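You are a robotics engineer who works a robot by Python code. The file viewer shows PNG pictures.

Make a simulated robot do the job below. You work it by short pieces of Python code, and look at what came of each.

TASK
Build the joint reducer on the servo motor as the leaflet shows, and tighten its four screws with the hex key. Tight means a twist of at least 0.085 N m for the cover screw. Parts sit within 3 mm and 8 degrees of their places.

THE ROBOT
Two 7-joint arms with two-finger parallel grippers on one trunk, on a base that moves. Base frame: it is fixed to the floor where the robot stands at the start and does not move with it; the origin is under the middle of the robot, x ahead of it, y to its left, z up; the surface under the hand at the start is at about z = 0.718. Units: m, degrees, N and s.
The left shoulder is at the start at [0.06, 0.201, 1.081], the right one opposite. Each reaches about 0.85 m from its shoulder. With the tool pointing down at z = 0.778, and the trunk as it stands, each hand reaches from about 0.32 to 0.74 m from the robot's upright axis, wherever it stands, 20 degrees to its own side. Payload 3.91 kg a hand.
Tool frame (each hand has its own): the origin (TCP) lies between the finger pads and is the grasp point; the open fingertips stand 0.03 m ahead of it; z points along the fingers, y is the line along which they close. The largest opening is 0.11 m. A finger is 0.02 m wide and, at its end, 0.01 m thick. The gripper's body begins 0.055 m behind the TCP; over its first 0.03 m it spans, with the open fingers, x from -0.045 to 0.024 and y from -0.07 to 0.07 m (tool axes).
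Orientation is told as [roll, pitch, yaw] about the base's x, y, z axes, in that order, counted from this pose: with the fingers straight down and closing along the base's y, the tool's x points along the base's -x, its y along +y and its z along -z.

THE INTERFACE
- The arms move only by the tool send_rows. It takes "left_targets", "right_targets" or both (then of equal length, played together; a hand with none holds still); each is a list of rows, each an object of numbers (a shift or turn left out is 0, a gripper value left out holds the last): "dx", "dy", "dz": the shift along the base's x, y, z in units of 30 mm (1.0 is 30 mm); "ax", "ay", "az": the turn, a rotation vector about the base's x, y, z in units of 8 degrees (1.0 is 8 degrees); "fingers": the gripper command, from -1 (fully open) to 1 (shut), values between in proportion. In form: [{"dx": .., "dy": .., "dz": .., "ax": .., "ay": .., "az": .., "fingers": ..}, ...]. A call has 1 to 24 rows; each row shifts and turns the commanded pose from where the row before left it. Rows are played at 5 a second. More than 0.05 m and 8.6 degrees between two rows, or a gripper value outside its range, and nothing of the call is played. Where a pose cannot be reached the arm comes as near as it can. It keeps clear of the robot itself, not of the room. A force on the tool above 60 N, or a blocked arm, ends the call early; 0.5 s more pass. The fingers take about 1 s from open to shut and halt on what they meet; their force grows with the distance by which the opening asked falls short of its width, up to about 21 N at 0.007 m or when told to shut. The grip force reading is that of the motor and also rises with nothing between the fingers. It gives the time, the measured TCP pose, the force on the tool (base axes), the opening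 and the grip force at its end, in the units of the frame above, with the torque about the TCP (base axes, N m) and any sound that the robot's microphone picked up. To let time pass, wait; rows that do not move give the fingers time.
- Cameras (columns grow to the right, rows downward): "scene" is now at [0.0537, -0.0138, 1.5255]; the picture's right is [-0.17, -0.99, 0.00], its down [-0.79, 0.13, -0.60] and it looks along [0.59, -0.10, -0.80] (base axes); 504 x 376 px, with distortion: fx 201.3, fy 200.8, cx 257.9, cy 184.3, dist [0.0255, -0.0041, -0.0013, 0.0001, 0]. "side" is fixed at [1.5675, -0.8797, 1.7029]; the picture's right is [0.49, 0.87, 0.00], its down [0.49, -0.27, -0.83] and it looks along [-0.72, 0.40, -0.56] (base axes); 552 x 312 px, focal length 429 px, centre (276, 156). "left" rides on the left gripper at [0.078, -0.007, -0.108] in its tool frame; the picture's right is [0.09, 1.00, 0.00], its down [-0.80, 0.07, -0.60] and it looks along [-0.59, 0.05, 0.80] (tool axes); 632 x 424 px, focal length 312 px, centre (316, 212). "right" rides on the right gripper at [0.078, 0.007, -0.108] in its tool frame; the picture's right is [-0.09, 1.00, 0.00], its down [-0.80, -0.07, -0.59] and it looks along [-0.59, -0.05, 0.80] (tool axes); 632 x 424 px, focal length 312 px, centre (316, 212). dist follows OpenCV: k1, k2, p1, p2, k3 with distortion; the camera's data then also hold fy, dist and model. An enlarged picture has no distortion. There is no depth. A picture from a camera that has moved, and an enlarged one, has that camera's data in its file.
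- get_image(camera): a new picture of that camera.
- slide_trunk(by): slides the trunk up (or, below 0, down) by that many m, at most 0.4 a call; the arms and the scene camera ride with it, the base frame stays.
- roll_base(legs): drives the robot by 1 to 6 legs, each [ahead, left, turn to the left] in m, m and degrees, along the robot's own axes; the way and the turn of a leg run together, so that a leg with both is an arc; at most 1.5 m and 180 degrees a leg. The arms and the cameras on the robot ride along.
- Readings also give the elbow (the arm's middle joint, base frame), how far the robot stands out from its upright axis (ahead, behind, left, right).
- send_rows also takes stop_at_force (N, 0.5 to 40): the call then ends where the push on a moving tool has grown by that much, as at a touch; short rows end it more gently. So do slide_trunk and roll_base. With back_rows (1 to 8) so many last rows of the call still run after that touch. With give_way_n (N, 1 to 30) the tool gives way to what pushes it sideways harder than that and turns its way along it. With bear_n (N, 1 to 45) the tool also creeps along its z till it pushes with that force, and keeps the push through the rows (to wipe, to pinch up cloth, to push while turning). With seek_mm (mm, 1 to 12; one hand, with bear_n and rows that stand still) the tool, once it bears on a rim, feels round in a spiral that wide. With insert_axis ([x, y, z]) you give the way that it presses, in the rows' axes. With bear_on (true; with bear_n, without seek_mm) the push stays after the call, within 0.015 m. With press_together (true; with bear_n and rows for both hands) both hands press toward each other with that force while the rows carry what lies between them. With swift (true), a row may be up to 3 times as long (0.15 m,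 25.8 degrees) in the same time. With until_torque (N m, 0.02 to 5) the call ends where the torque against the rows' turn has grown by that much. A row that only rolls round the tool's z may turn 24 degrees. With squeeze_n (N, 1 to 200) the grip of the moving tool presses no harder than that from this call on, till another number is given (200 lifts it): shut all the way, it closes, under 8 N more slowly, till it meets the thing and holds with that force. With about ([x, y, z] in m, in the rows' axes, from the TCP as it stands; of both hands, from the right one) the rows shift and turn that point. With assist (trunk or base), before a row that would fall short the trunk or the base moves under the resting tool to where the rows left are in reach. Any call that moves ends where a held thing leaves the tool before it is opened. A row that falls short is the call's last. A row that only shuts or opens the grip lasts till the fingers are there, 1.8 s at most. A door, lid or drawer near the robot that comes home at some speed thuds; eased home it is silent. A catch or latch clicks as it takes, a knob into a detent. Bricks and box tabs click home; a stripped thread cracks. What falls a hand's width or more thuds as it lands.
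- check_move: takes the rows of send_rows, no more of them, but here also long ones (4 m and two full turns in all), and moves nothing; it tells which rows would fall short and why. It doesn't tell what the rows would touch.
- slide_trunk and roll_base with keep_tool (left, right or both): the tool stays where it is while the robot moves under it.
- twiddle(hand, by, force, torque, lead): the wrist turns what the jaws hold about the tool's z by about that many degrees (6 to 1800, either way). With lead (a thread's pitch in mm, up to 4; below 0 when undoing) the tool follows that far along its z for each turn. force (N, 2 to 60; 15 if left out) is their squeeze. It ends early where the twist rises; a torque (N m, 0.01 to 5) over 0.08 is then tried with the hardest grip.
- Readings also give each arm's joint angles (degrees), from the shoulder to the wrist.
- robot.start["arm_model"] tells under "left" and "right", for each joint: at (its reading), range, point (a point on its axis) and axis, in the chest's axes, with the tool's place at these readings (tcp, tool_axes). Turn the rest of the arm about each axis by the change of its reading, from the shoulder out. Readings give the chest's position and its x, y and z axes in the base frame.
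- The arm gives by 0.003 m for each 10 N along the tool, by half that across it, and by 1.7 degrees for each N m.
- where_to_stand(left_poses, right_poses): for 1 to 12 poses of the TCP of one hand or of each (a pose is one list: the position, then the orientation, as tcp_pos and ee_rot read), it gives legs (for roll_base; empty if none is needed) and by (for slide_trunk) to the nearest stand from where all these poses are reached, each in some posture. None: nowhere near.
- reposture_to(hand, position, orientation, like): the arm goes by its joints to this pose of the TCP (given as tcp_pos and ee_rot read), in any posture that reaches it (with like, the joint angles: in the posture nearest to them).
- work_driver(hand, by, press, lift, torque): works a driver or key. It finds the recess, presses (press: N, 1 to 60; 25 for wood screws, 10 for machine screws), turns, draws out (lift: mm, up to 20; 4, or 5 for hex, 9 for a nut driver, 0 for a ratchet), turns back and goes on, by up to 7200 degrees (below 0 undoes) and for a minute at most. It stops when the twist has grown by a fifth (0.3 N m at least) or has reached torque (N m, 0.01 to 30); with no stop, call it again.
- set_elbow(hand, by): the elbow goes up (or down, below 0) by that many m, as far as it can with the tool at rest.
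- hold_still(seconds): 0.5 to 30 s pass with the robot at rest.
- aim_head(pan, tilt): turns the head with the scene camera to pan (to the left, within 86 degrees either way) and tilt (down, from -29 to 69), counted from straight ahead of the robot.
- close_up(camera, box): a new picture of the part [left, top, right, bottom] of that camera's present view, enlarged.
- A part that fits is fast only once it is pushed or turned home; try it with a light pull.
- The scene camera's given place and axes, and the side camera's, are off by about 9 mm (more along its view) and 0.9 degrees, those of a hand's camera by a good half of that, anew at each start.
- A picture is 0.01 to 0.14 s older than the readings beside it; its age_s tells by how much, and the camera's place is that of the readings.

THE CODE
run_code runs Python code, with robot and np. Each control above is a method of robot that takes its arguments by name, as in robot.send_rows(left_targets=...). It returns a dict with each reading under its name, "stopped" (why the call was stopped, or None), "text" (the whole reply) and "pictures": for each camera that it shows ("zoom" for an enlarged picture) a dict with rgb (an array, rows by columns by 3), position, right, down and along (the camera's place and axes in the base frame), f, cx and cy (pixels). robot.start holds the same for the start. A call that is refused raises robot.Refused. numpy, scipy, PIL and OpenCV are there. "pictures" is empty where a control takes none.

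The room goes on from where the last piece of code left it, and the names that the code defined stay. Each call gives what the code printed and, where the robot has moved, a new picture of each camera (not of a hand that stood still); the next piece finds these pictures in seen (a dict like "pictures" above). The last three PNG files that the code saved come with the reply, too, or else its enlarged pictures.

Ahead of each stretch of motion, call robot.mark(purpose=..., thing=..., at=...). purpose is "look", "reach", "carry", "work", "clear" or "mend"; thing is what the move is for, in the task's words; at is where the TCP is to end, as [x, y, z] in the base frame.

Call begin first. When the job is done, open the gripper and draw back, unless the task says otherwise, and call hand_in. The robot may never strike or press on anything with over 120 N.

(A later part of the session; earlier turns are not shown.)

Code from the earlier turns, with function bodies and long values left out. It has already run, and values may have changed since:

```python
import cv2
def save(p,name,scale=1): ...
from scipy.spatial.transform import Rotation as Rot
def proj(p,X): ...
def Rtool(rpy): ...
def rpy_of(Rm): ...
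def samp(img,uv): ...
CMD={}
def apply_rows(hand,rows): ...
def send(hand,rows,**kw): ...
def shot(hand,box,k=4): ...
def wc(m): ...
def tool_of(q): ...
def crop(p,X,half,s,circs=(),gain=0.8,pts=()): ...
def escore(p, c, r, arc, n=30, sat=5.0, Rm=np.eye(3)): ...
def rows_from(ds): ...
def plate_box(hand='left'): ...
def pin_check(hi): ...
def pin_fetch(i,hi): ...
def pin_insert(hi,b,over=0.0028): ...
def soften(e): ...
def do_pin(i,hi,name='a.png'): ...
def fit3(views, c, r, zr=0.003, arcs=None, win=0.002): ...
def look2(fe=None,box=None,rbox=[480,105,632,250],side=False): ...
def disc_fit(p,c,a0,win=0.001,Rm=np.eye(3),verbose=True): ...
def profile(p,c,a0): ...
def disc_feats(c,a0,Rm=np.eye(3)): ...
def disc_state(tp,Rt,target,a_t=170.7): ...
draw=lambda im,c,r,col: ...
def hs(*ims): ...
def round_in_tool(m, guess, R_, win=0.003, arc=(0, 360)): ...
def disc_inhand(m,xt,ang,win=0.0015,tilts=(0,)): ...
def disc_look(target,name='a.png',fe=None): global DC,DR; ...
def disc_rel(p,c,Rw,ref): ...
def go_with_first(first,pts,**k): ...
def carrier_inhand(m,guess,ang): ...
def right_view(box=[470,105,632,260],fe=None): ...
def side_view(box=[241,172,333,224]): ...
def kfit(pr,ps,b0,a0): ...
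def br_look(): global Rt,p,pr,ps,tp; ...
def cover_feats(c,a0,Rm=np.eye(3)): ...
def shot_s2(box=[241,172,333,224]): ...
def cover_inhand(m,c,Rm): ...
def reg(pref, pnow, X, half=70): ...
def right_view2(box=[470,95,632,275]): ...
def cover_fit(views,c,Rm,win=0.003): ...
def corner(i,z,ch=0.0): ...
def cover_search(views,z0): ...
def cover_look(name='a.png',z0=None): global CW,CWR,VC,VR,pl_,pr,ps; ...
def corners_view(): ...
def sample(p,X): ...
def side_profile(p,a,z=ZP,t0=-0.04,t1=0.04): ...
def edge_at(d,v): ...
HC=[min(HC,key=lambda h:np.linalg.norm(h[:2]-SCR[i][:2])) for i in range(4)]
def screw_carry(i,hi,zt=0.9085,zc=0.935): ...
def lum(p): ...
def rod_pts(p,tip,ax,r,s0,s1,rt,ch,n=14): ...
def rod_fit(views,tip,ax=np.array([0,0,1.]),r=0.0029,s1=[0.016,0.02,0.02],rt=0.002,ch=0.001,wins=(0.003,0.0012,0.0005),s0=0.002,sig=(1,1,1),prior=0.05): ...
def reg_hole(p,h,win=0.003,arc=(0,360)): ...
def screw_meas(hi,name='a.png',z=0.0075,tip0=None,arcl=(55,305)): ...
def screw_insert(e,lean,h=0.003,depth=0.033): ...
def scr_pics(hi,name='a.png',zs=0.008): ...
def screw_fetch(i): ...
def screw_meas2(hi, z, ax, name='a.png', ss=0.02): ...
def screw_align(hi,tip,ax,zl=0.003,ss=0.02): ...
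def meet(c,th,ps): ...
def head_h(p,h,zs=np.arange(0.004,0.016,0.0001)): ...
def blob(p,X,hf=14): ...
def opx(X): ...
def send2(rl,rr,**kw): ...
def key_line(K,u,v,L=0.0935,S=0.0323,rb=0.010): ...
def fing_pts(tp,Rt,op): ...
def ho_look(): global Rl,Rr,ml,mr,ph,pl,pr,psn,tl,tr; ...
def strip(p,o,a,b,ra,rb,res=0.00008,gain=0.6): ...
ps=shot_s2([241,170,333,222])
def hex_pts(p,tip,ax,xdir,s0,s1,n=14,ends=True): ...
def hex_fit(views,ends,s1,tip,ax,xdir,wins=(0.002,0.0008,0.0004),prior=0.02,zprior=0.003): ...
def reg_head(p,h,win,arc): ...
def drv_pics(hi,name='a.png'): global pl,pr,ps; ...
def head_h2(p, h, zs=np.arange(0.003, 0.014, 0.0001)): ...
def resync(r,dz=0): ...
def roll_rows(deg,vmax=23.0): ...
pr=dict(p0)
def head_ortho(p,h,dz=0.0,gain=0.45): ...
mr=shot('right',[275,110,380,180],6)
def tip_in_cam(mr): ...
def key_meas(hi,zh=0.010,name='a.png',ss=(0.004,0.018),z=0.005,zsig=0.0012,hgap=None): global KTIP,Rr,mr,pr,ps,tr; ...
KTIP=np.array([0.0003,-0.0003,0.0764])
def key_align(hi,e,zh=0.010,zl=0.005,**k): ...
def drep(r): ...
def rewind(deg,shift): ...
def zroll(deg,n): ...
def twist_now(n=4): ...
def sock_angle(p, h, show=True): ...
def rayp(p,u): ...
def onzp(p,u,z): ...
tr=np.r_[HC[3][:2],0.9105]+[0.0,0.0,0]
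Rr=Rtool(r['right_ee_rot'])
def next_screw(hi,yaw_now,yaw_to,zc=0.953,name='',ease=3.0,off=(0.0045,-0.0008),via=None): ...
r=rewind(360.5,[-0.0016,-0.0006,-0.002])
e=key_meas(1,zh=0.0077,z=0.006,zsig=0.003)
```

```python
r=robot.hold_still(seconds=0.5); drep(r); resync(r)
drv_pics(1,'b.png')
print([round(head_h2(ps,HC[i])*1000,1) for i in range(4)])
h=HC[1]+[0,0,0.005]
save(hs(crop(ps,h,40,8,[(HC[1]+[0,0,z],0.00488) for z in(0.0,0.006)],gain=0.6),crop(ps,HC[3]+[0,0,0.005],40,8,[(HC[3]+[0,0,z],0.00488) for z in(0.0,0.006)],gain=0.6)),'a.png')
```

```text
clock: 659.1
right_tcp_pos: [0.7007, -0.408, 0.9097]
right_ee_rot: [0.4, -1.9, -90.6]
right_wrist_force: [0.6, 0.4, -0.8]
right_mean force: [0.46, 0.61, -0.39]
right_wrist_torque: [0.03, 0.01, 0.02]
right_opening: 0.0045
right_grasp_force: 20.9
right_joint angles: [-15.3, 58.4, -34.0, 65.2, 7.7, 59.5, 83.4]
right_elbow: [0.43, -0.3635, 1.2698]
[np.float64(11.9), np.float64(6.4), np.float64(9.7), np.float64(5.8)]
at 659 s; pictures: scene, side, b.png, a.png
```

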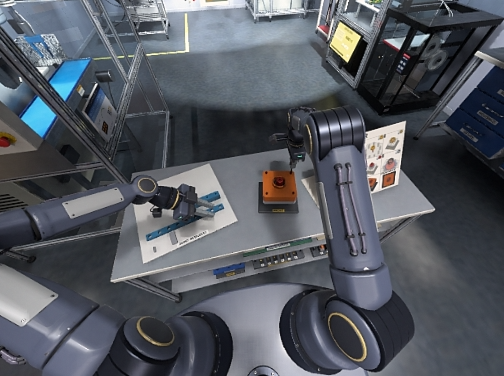

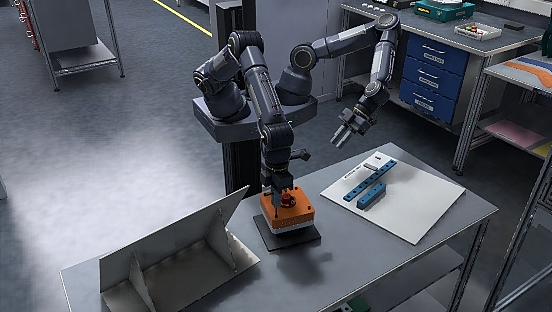

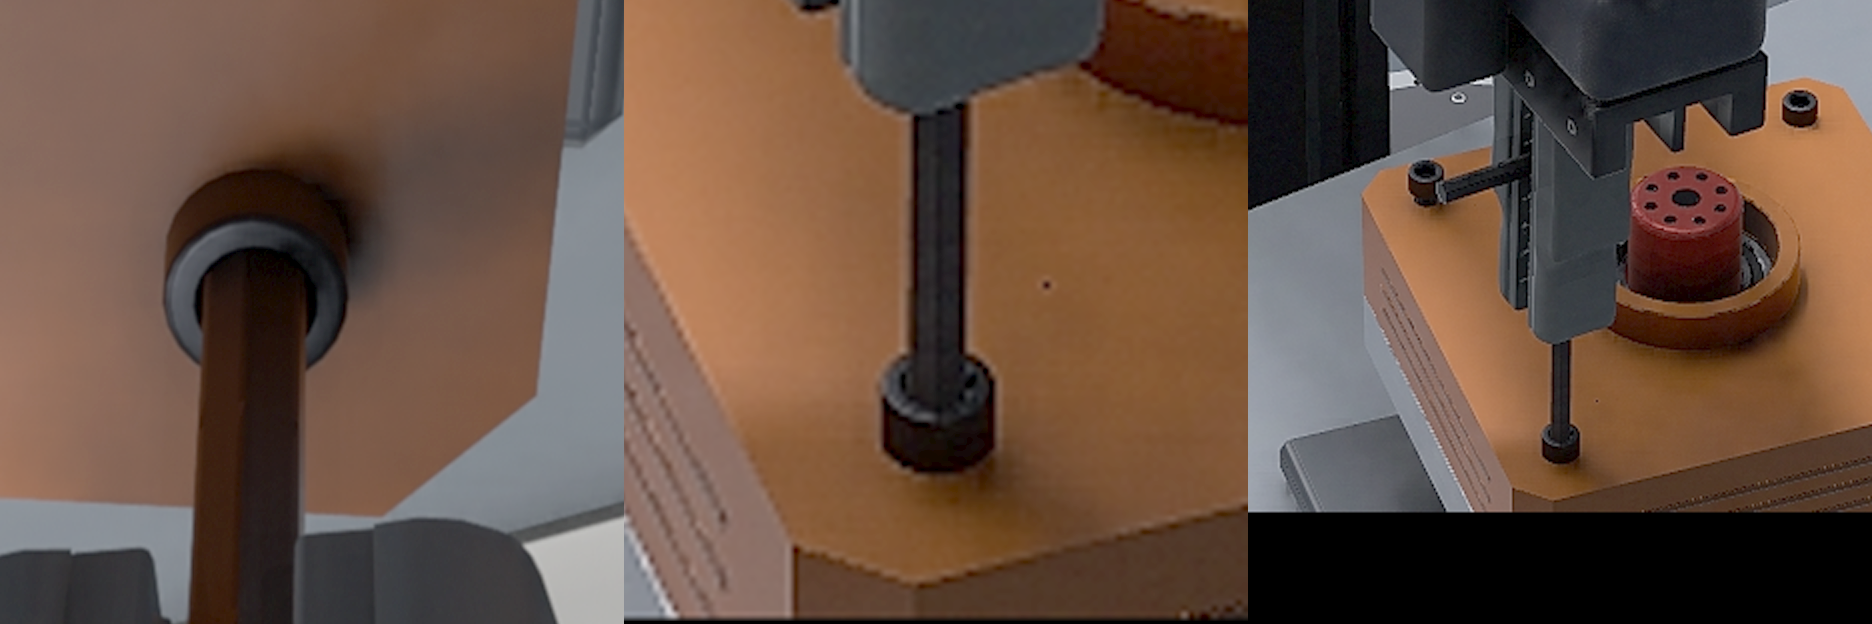

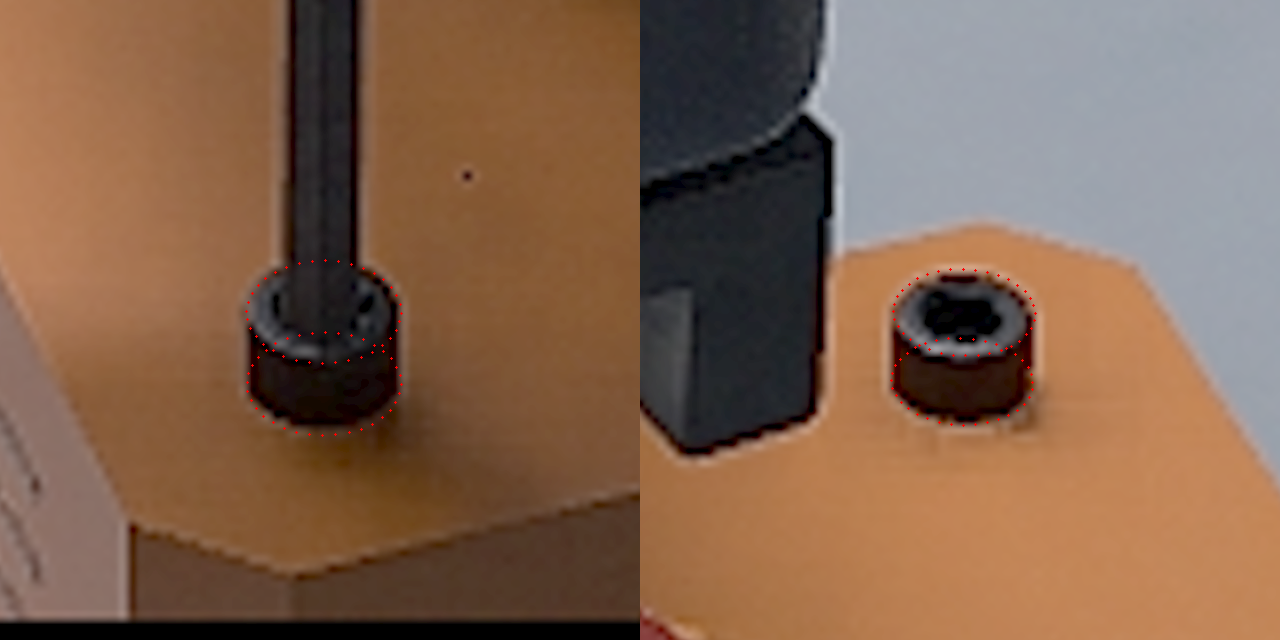

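```python
def turn_key(deg,step=4.0,tq=0.11,**kw):
    n=int(np.ceil(abs(deg)/step)); ab=CMD['right'][1]@KTIP
    rows=[dict(az=-deg/n/8)]*n
    k=dict(until_torque=tq) if deg>0 and tq else {}
    r=robot.send_rows(right_targets=rows,about=[float(x) for x in ab],**k,**kw); drep(r)
    if r['stopped']: resync(r)
    else:
        Rz=Rot.from_euler('z',-deg,degrees=True).as_matrix(); CMD['right']=[CMD['right'][0]+ab-Rz@ab,Rz@CMD['right'][1]]
    return r
robot.mark(purpose='work',thing='far right cover screw, with the hex key',at=[*map(float,HC[1][:2]),0.909])
r=turn_key(76,step=4)
drv_pics(1,'b.png')
print([round(head_h2(ps,HC[i])*1000,1) for i in range(4)])
```

```text
clock: 663.3
right_tcp_pos: [0.7026, -0.4075, 0.9111]
right_ee_rot: [0.0, -2.2, -166.2]
right_wrist_force: [-2.7, 0.9, -0.2]
right_wrist_torque: [0.05, 0.19, 0.0]
right_opening: 0.0045
right_grasp_force: 20.9
right_joint angles: [-19.7, 64.4, -48.5, 61.6, 23.9, 66.1, 150.4]
right_elbow: [0.4373, -0.3294, 1.2541]
right joints allow a turn about the tool's z of: [30.0, -360.0]
[np.float64(10.1), np.float64(6.2), np.float64(9.7), np.float64(5.8)]
at 663 s; pictures: scene, right, side, b.png
```

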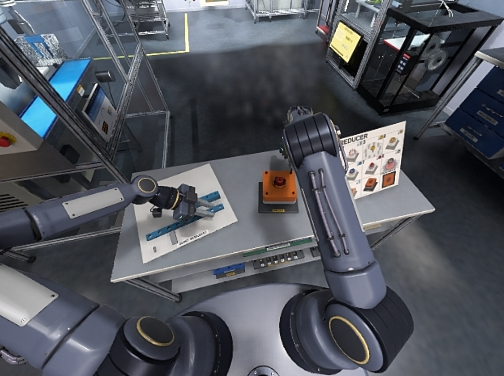

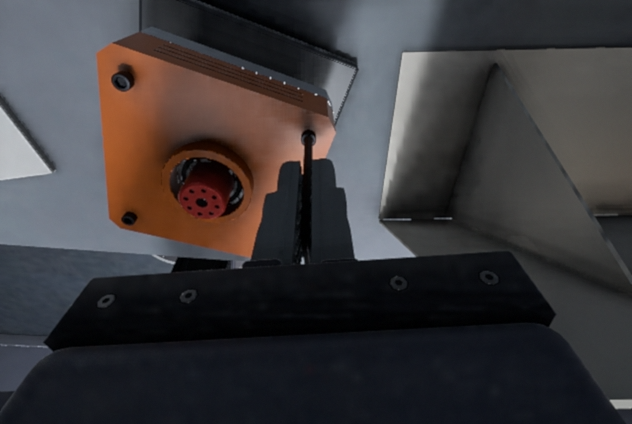

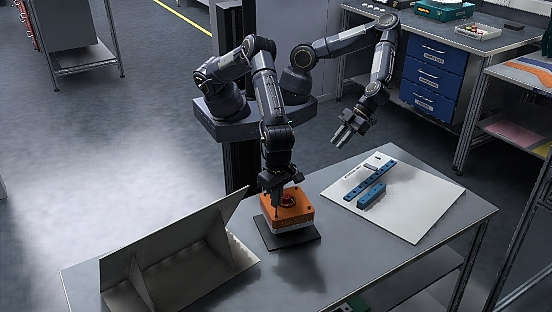

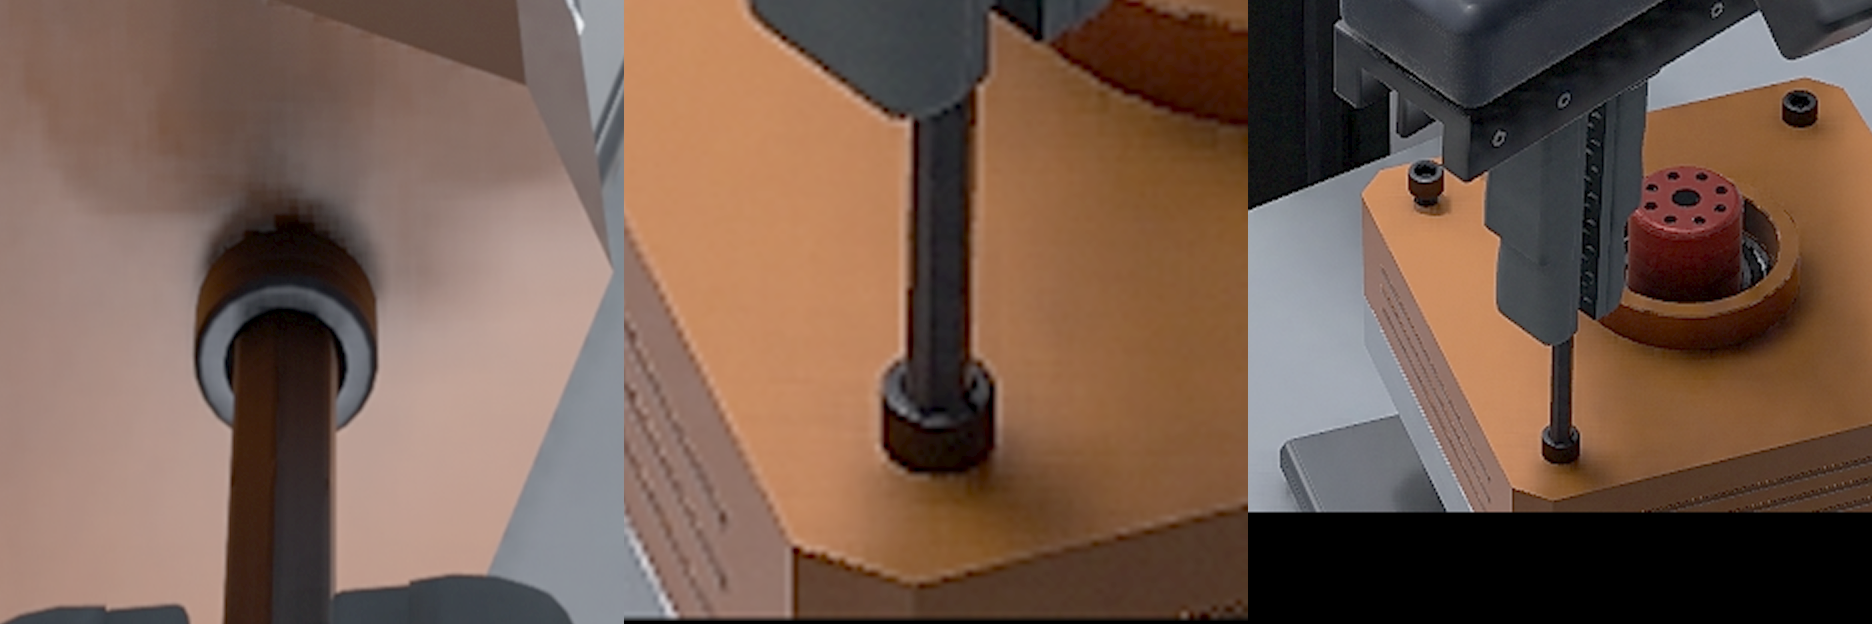

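```python
def rewind2(deg,lift=0.0065,shift=(0,0),ease=2.0,pitch=-1.4):
    p0,R0=CMD['right'][0].copy(),CMD['right'][1].copy(); tip0=p0+R0@KTIP
    rows=zroll(-ease,1)+rows_from([[0,0,lift*0.55],[0,0,lift*0.45]])
    y=rpy_of(R0)[2]+deg; R1=Rtool([0,pitch,y]); p1=tip0+np.r_[shift,lift]-R1@KTIP
    z=R0[:,2]; rest=deg-ease; n=int(np.ceil(rest/23))+1; w=np.ones(n); w[0]=w[-1]=0.5; w=w/w.sum()*rest
    rows+=[dict(ax=float(-z[0]*x/8),ay=float(-z[1]*x/8),az=float(-z[2]*x/8)) for x in w]
    apply_rows('right',rows); rv=np.degrees(Rot.from_matrix(R1@CMD['right'][1].T).as_rotvec())/16; d=(p1-CMD['right'][0])/0.06; CMD['right']=[p0,R0]
    rows+=[dict(dx=float(d[0]),dy=float(d[1]),dz=float(d[2]),ax=float(rv[0]),ay=float(rv[1]),az=float(rv[2]))]*2+[dict()]
    ck=robot.check_move(right_targets=rows); print(len(rows),ck['text']); assert 'every row is in reach' in ck['text']
    r=send('right',rows); print(r['right_joint angles']); return r
r=rewind2(182,lift=0.007,shift=(-0.0004,0.0001))
e=key_meas(1,zh=0.0063,z=0.004,zsig=0.002)
```

```text
15 every row is in reach
t=666.3 right cmd [ 0.7001 -0.4091  0.9167] tcp-cmd [-0.2  0.8 -0.1]  rot [-0.1, -1.1, 15.6] F [-0.2, -0.5, -0.4] T [-0.02, -0.01, -0.01] open 0.0045 21.3 | stopped: None
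    ["right joints allow a turn about the tool's z of: [210.0, -180.0]"]
[-3.2, 53.2, -10.1, 65.9, -13.5, 59.7, -11.7]
tip in tool [ 1.55 -0.25 76.4 ] side miss -0.43 (head 0.11) k -0.27 tip-head [-0.54 -1.41  2.53] rpy [-0.14 -1.39 15.65]
at 666 s; pictures: scene, right, side, a.png
```

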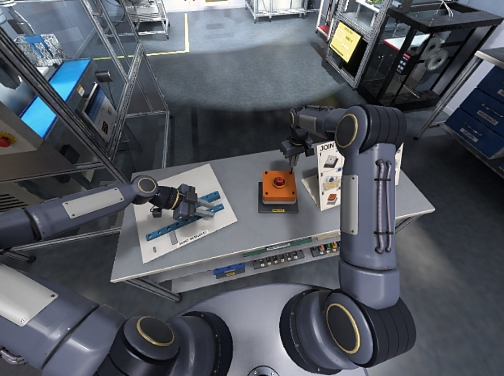

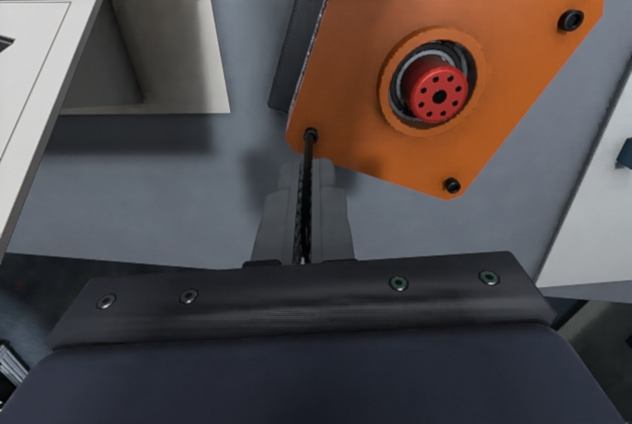

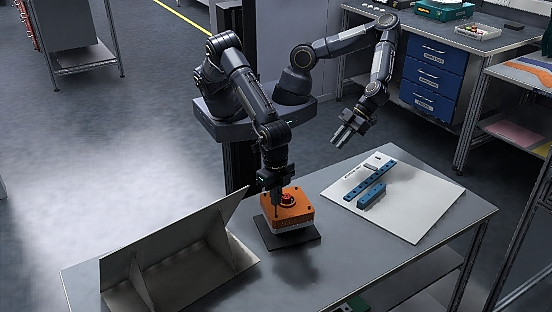

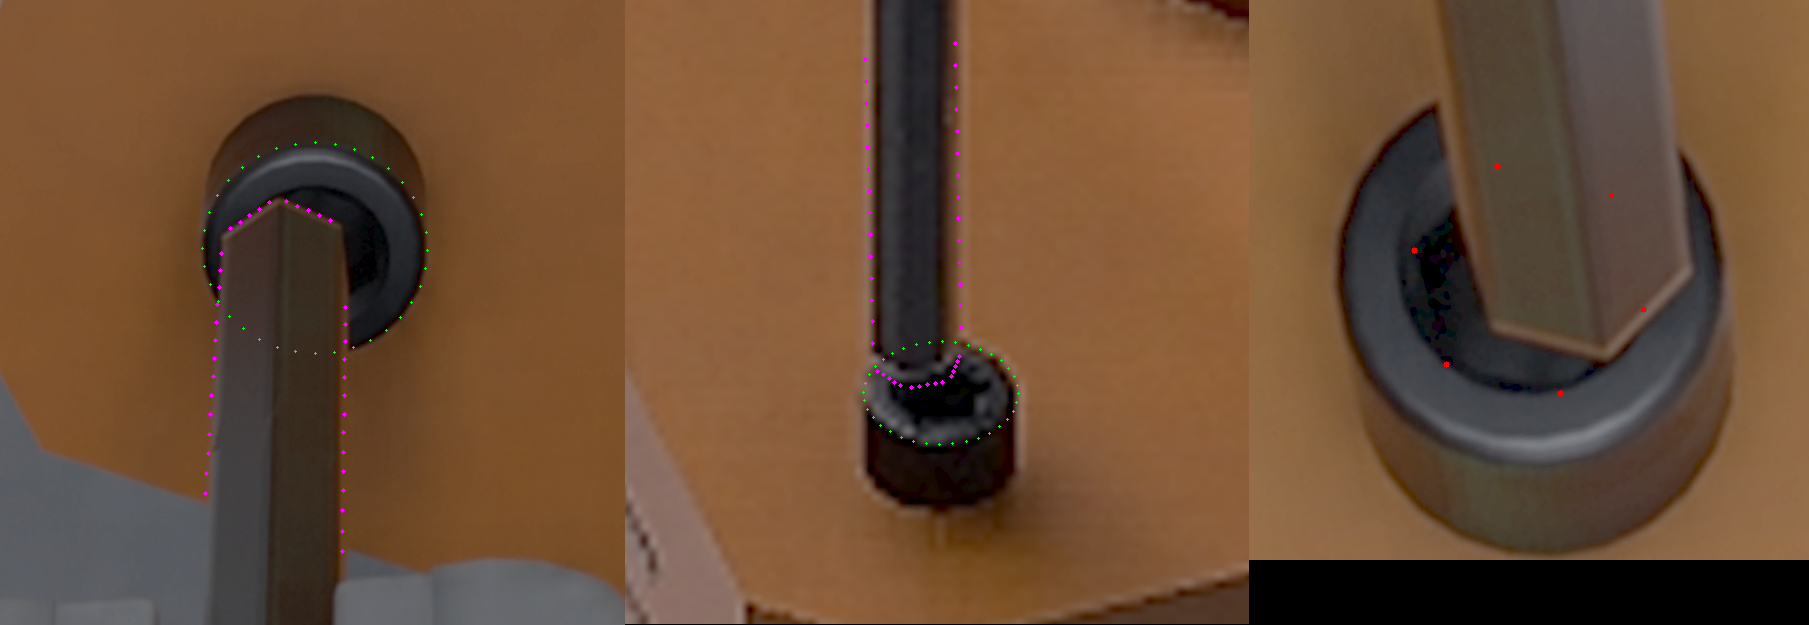

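```python
def key_meas(hi,zh=0.010,name='a.png',z=0.005,zsig=0.0012,phi=1.2):
    global pr,ps,tr,Rr,KTIP,mr
    h=HC[hi]+[0,0,zh]
    mr=shot('right',[250,85,390,185],6); p0=wc(mr); tr,Rr=tool_of(p0); ps=shot_s2([241,170,333,222]); KTIP=tip_in_cam(mr)
    a0=np.degrees(np.arctan2(*(h-p0['position'])[[1,0]]))
    t_=tr+Rr@KTIP-[0,0,z]; dzs=h[2]-t_[2]; p0=dict(p0); p0['position']=p0['position']+[0,0,dzs]; tr=tr+[0,0,dzs]; c0=t_+[0,0,dzs]
    G=np.stack(np.meshgrid(np.arange(-0.0045,0.00451,0.0001),np.arange(-0.0045,0.00451,0.0001),[0.],indexing='ij'),-1).reshape(-1,3)+c0
    sc=escore(p0,G-[0,0,0.0004],0.00488,(a0+35,a0+100))+escore(p0,G-[0,0,0.0004],0.00488,(a0-100,a0-35))+1.5*escore(p0,G-[0,0,0.0055],0.00488,(a0+105,a0+255))+escore(p0,G,0.0032,(a0+90,a0+270))
    sh=h-G[sc.argmax()]; pr=dict(p0); pr['position']=p0['position']+sh; tr=tr+sh; t0=tr+Rr@KTIP
    ax=-Rr@np.array([np.sin(np.radians(phi)),0,np.cos(np.radians(phi))]); I=lum(ps); px=np.linalg.norm(h-ps['position'])/ps['f']
    # side camera: register on the head, then slide the tip along the hand camera's ray
    v=(h-ps['position']); v/=np.linalg.norm(v); sd=np.cross([0,0,1.],v); sd/=np.linalg.norm(sd); up=np.cross(v,sd); up*=np.sign(up[2]); th=np.degrees(np.arctan2(-v[1],-v[0]))
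    O=np.stack(np.meshgrid(np.arange(-0.0006,0.00061,0.00005),np.arange(-0.0008,0.00081,0.00005),indexing='ij'),-1).reshape(-1,2); B=h+O[:,:1]*sd+O[:,1:]*up
    s2=escore(ps,B-[0,0,0.0055],0.00485,(th-90,th-40))+escore(ps,B-[0,0,0.0055],0.00485,(th+40,th+90))+escore(ps,B-[0,0,0.0004],0.00485,(th+90,th+130))+escore(ps,B-[0,0,0.0004],0.00485,(th-130,th-90))
    d=proj(ps,B[s2.argmax()])-proj(ps,h); ps=dict(ps); ps['cx']+=d[0]; ps['cy']+=d[1]
    ry=t0-pr['position']; ry/=-ry[2]; X,N=hex_pts(ps,t0,ax,Rr[:,0],0.002,0.012); L=np.arange(-0.004,0.004,0.00005); sc=[]
    for l in L:
        Y=X+ry*l-N*0.0001; g=np.log1p(np.linalg.norm(samp(I,proj(ps,Y+N*px*0.9))-samp(I,proj(ps,Y-N*px*0.9)),axis=-1)/20)
        sc.append(g[:28].mean()+g[28:].mean()-0.05*(l/zsig)**2)
    tip=t0+ry*L[np.argmax(sc)]
    print('tip in tool',(KTIP*1000).round(2),'side reg',d.round(1),'tip-head',((tip-h)*1000).round(2),'rpy',rpy_of(Rr).round(2))
    o=head_ortho(pr,h,-0.0006); n=o.shape[0]//2
    for j in range(6):
        a=np.radians(rpy_of(Rr)[2]+60*j); cv2.circle(o,(int(n-np.sin(a)*0.00295/0.000025),int(n-np.cos(a)*0.00295/0.000025)),3,(255,0,0),-1)
    save(hs(*[crop(p,h+[0,0,0.006],hf,sc,[(h-[0,0,0.0004],0.00488,(0,255,0))],gain=0.6,pts=hex_pts(p,tip,ax,Rr[:,0],0.002,0.025)[0]) for p,hf,sc in[(pr,125,2.5),(ps,39,8)]],o),name)
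    return tip-h
e=key_meas(1,zh=0.0063,z=0.004,zsig=0.002,name='b.png')
e=key_align(1,e,zh=0.0063,zl=0.002,zsig=0.002)
```

```text
tip in tool [ 1.55 -0.25 76.4 ] side reg [0.  0.5] tip-head [-1.22 -1.5   4.05] rpy [-0.14 -1.39 15.65]
t=667.0 right cmd [ 0.7009 -0.4082  0.9147] tcp-cmd [1.4 0.2 1.3]  rot [0.0, -1.0, 15.5] F [-0.5, 0.4, 0.3] T [-0.03, 0.01, -0.02] open 0.0045 21.0 | stopped: None
    ["right joints allow a turn about the tool's z of: [210.0, -180.0]"]
tip in tool [ 1.55 -0.25 76.4 ] side reg [0.1 0.5] tip-head [-0.57 -0.46  3.05] rpy [-0.12 -1.2  15.62]
at 667 s; pictures: scene, side, b.png, a.png
```

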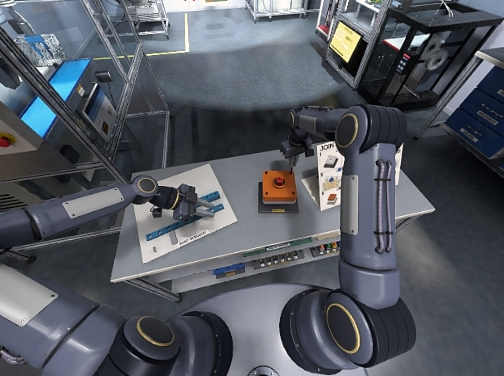

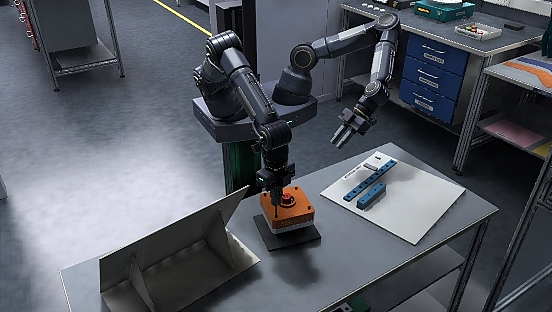

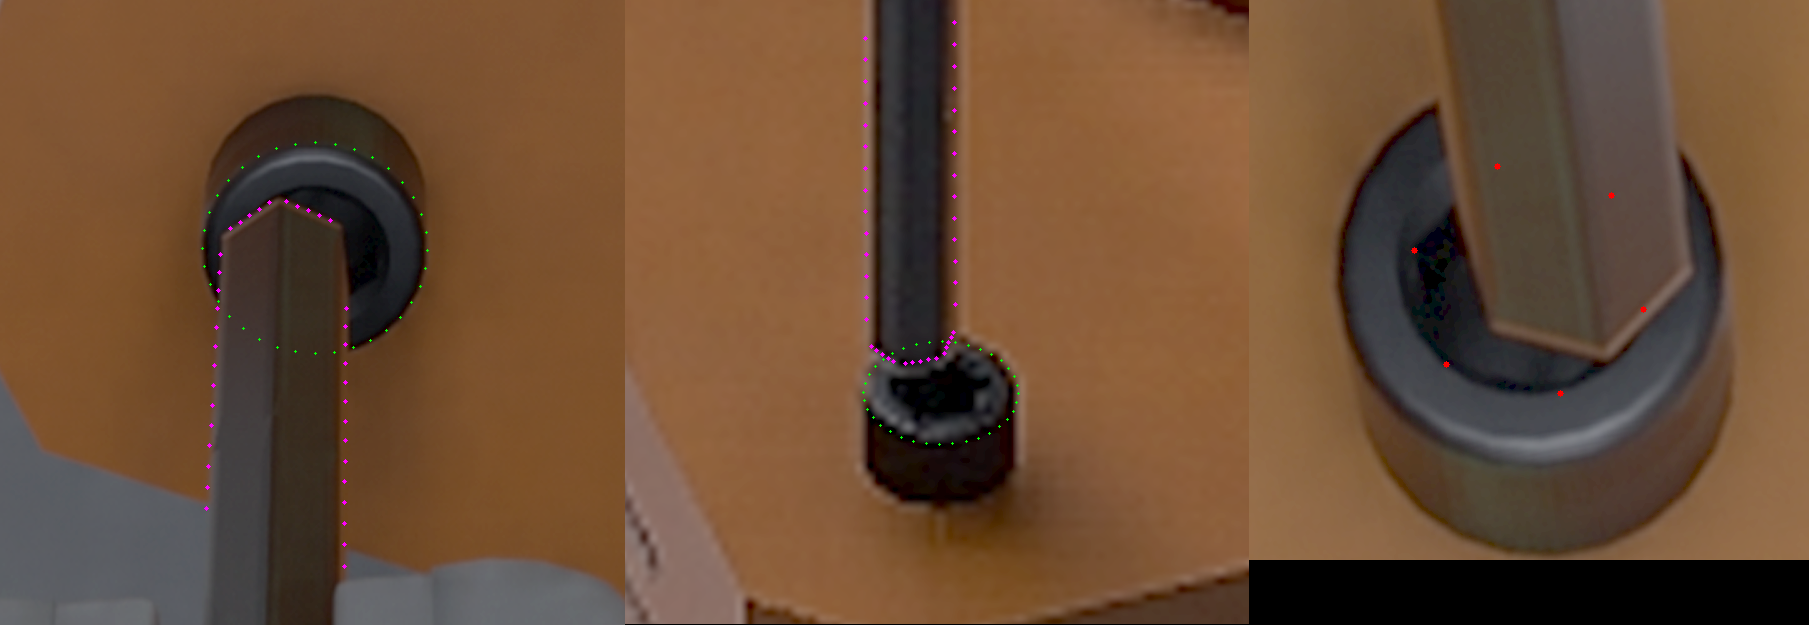

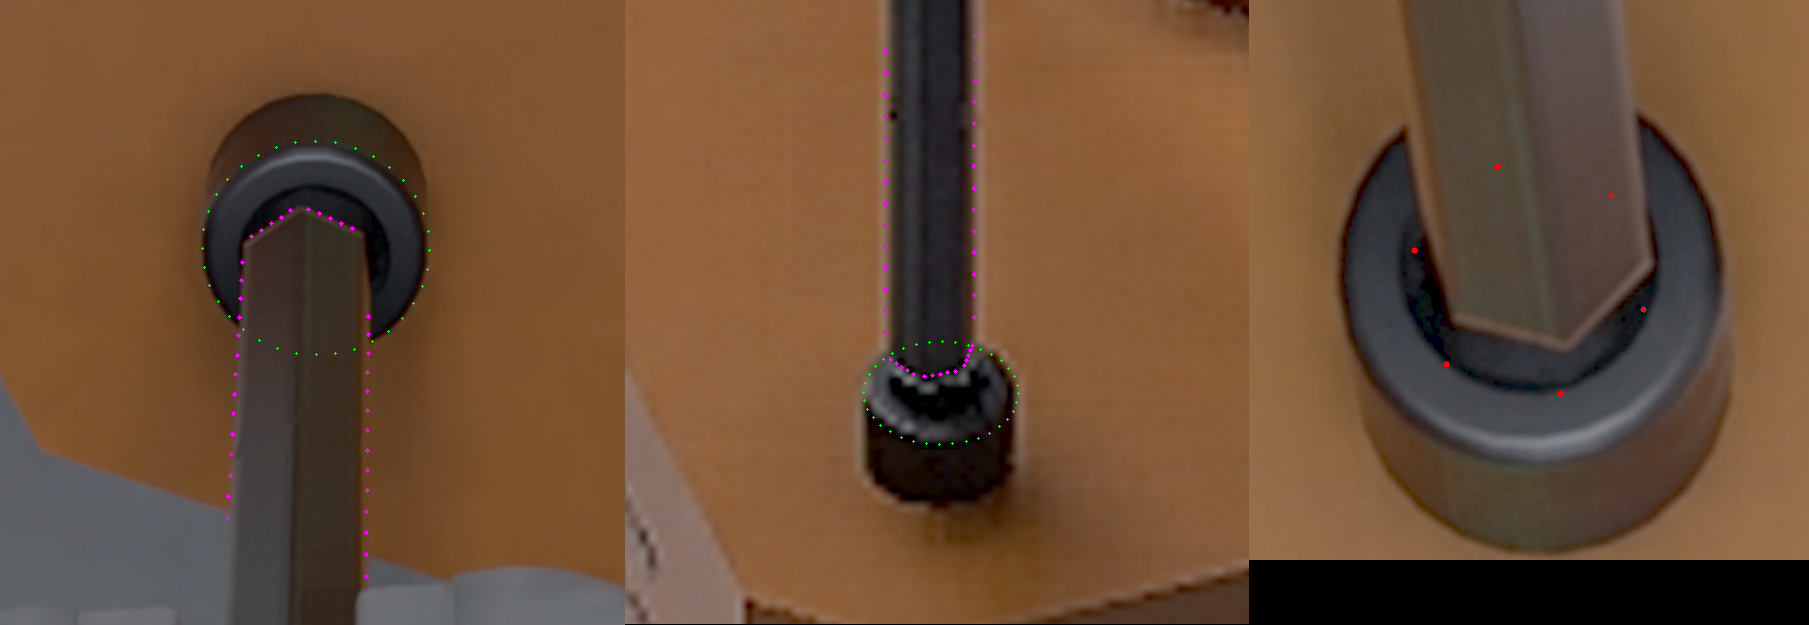

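```python
r=send('right',rows_from([[0.0003,0.00025,-0.001],[0.0002,0.00015,-0.001]]))
z0=r['right_tcp_pos'][2]
r=robot.send_rows(right_targets=[dict()]*3,bear_n=7,seek_mm=1.5,insert_axis=[0,0,-1]); drep(r); print('sank',z0-r['right_tcp_pos'][2])
drv_pics(1,'b.png')
```

```text
t=667.6 right cmd [ 0.7014 -0.4078  0.9127] tcp-cmd [ 0.7 -1.2  1.4]  rot [0.0, -1.0, 15.5] F [-0.1, 0.6, 0.1] T [0.02, 0.01, 0.0] open 0.0045 21.5 | stopped: None
    ["right joints allow a turn about the tool's z of: [210.0, -180.0]"]
clock: 685.0
right_tcp_pos: [0.7024, -0.4075, 0.9091]
right_ee_rot: [-0.2, -1.0, 16.6]
right_wrist_force: [-0.5, -1.1, 5.4]
right_mean force: [0.1, -0.04, 6.56]
right_wrist_torque: [-0.11, 0.12, 0.02]
right_opening: 0.0045
right_grasp_force: 20.5
right_joint angles: [-2.9, 54.4, -9.8, 65.0, -13.8, 59.6, -12.2]
right_elbow: [0.4261, -0.4288, 1.2681]
right joints allow a turn about the tool's z of: [210.0, -180.0]
the right tool went since the first touch: [0.0008, 0.0004, -0.0002]
sank 0.0050000000000000044
at 685 s; pictures: scene, right, side, b.png
```

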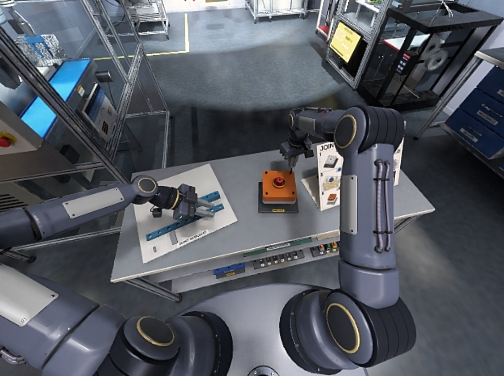

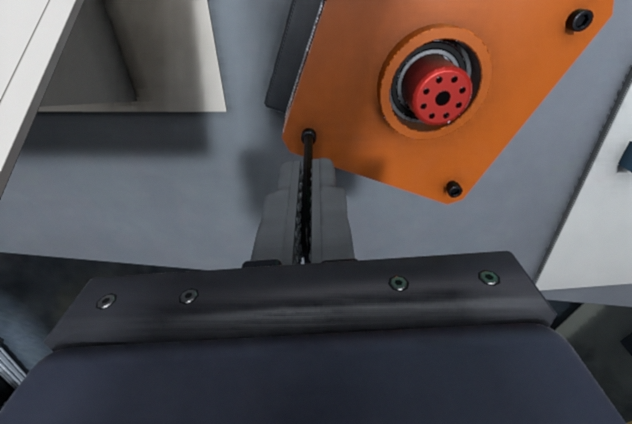

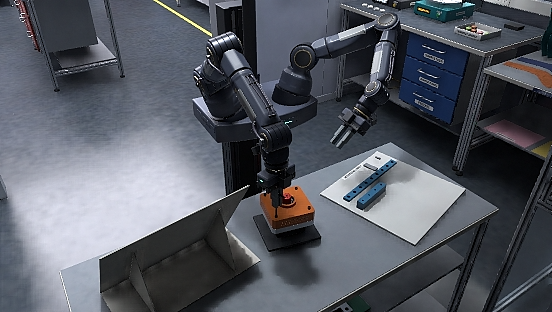

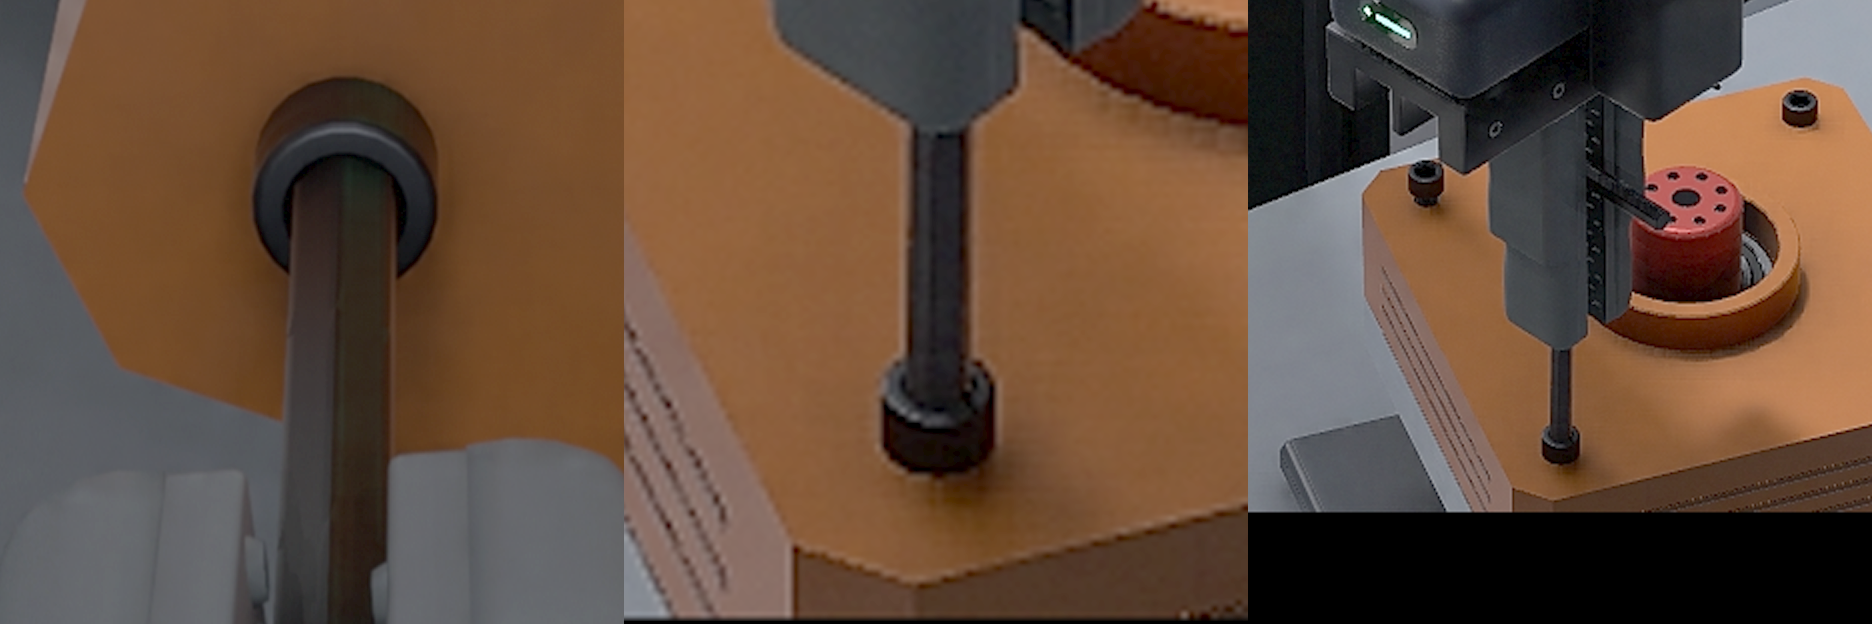

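```python
resync(r,-0.0016)
r=turn_key(84,step=3.5)
if not r['stopped']: r=turn_key(72,step=3)
drv_pics(1,'b.png')
print([round(head_h2(ps,HC[i])*1000,1) for i in range(4)])
```

```text
clock: 690.5
right_tcp_pos: [0.7019, -0.4098, 0.9102]
right_ee_rot: [-0.3, -1.5, -68.4]
right_wrist_force: [-2.3, -0.9, 9.9]
right_wrist_torque: [-0.1, 0.12, 0.02]
right_opening: 0.0045
right_grasp_force: 20.7
right_joint angles: [-12.5, 57.7, -28.9, 64.4, 3.1, 59.7, 63.5]
right_elbow: [0.4286, -0.379, 1.271]
right joints allow a turn about the tool's z of: [130.0, -260.0]
clock: 695.7
right_tcp_pos: [0.7024, -0.4084, 0.9093]
right_ee_rot: [-0.1, -2.2, -140.2]
right_wrist_force: [-4.0, -0.8, 6.6]
right_wrist_torque: [-0.06, 0.3, -0.02]
right_opening: 0.0045
right_grasp_force: 20.6
right_joint angles: [-18.2, 62.9, -43.6, 61.7, 18.3, 64.6, 127.3]
right_elbow: [0.438, -0.3372, 1.2537]
right joints allow a turn about the tool's z of: [60.0, -330.0]
[np.float64(10.1), np.float64(5.8), np.float64(9.7), np.float64(5.8)]
at 696 s; pictures: scene, right, side, b.png
```

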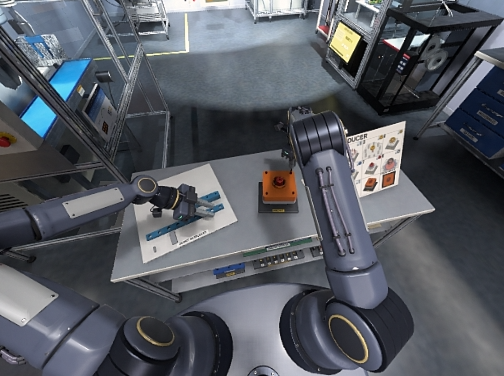

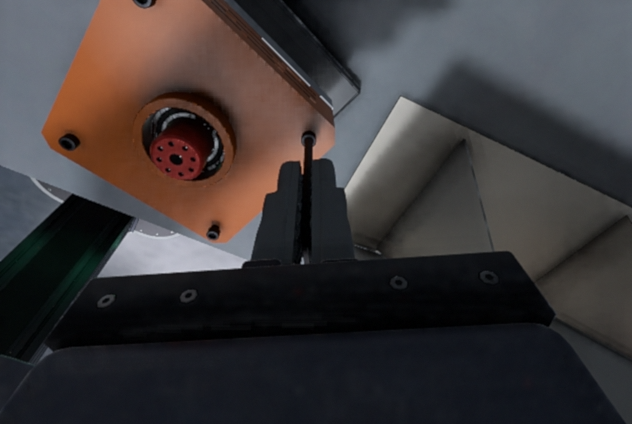

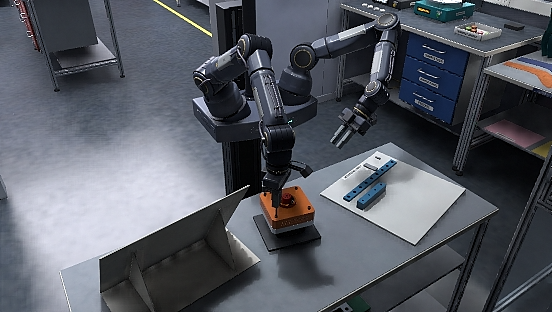

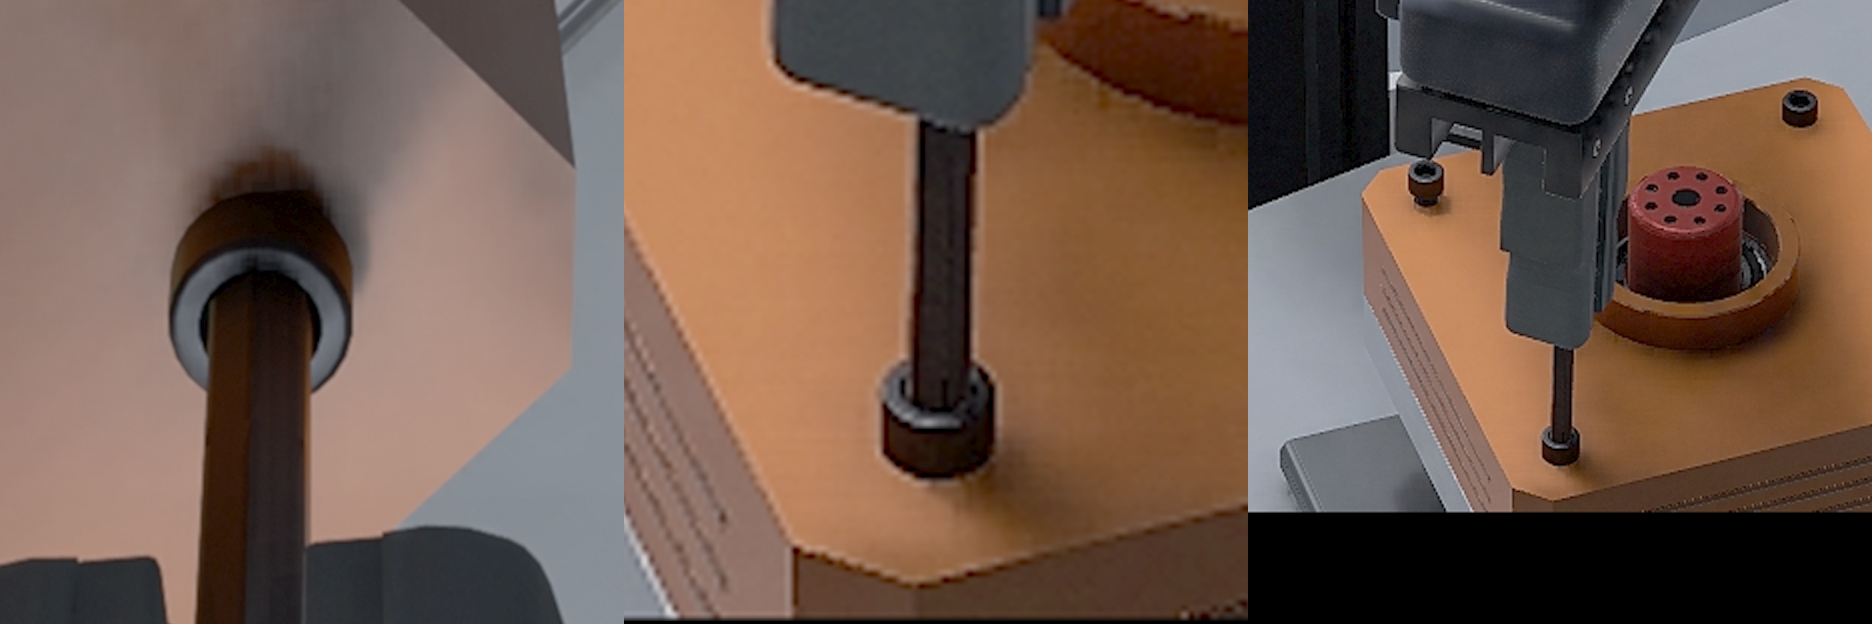

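```python
def turn_key(deg,step=4.0,tq=0.11,shift=(0,0,0),**kw):
    n=int(np.ceil(abs(deg)/step)); ab=CMD['right'][1]@KTIP; d=np.array(shift,float)
    m=min(n,4); rows=[dict(az=-deg/n/8,dx=float(d[0]/m/0.03*(i<m)),dy=float(d[1]/m/0.03*(i<m)),dz=float(d[2]/m/0.03*(i<m))) for i in range(n)]
    k=dict(until_torque=tq) if deg>0 and tq else {}
    r=robot.send_rows(right_targets=rows,about=[float(x) for x in ab],**k,**kw); drep(r)
    if r['stopped']: resync(r)
    else:
        Rz=Rot.from_euler('z',-deg,degrees=True).as_matrix(); CMD['right']=[CMD['right'][0]+ab-Rz@ab+d,Rz@CMD['right'][1]]
    return r
r=turn_key(50,step=2.5,shift=(-0.0007,-0.0001,0.0003))
drv_pics(1,'b.png')
print([round(head_h2(ps,HC[i])*1000,1) for i in range(4)])
```

```text
clock: 699.9
right_tcp_pos: [0.7011, -0.4075, 0.9087]
right_ee_rot: [0.1, -1.3, -179.8]
right_wrist_force: [0.1, 0.0, -0.4]
right_wrist_torque: [0.02, -0.08, 0.05]
right_opening: 0.0047
right_grasp_force: 21.4
right_joint angles: [-20.8, 64.6, -50.7, 63.0, 27.0, 65.1, 162.0]
right_elbow: [0.4381, -0.3252, 1.2538]
right joints allow a turn about the tool's z of: [20.0, -360.0]
stopped in row 17 (right hand): the torque grew by the amount asked; the commanded pose is now the measured one
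[np.float64(10.1), np.float64(5.9), np.float64(9.7), np.float64(5.9)]
at 700 s; pictures: scene, right, side, b.png
```

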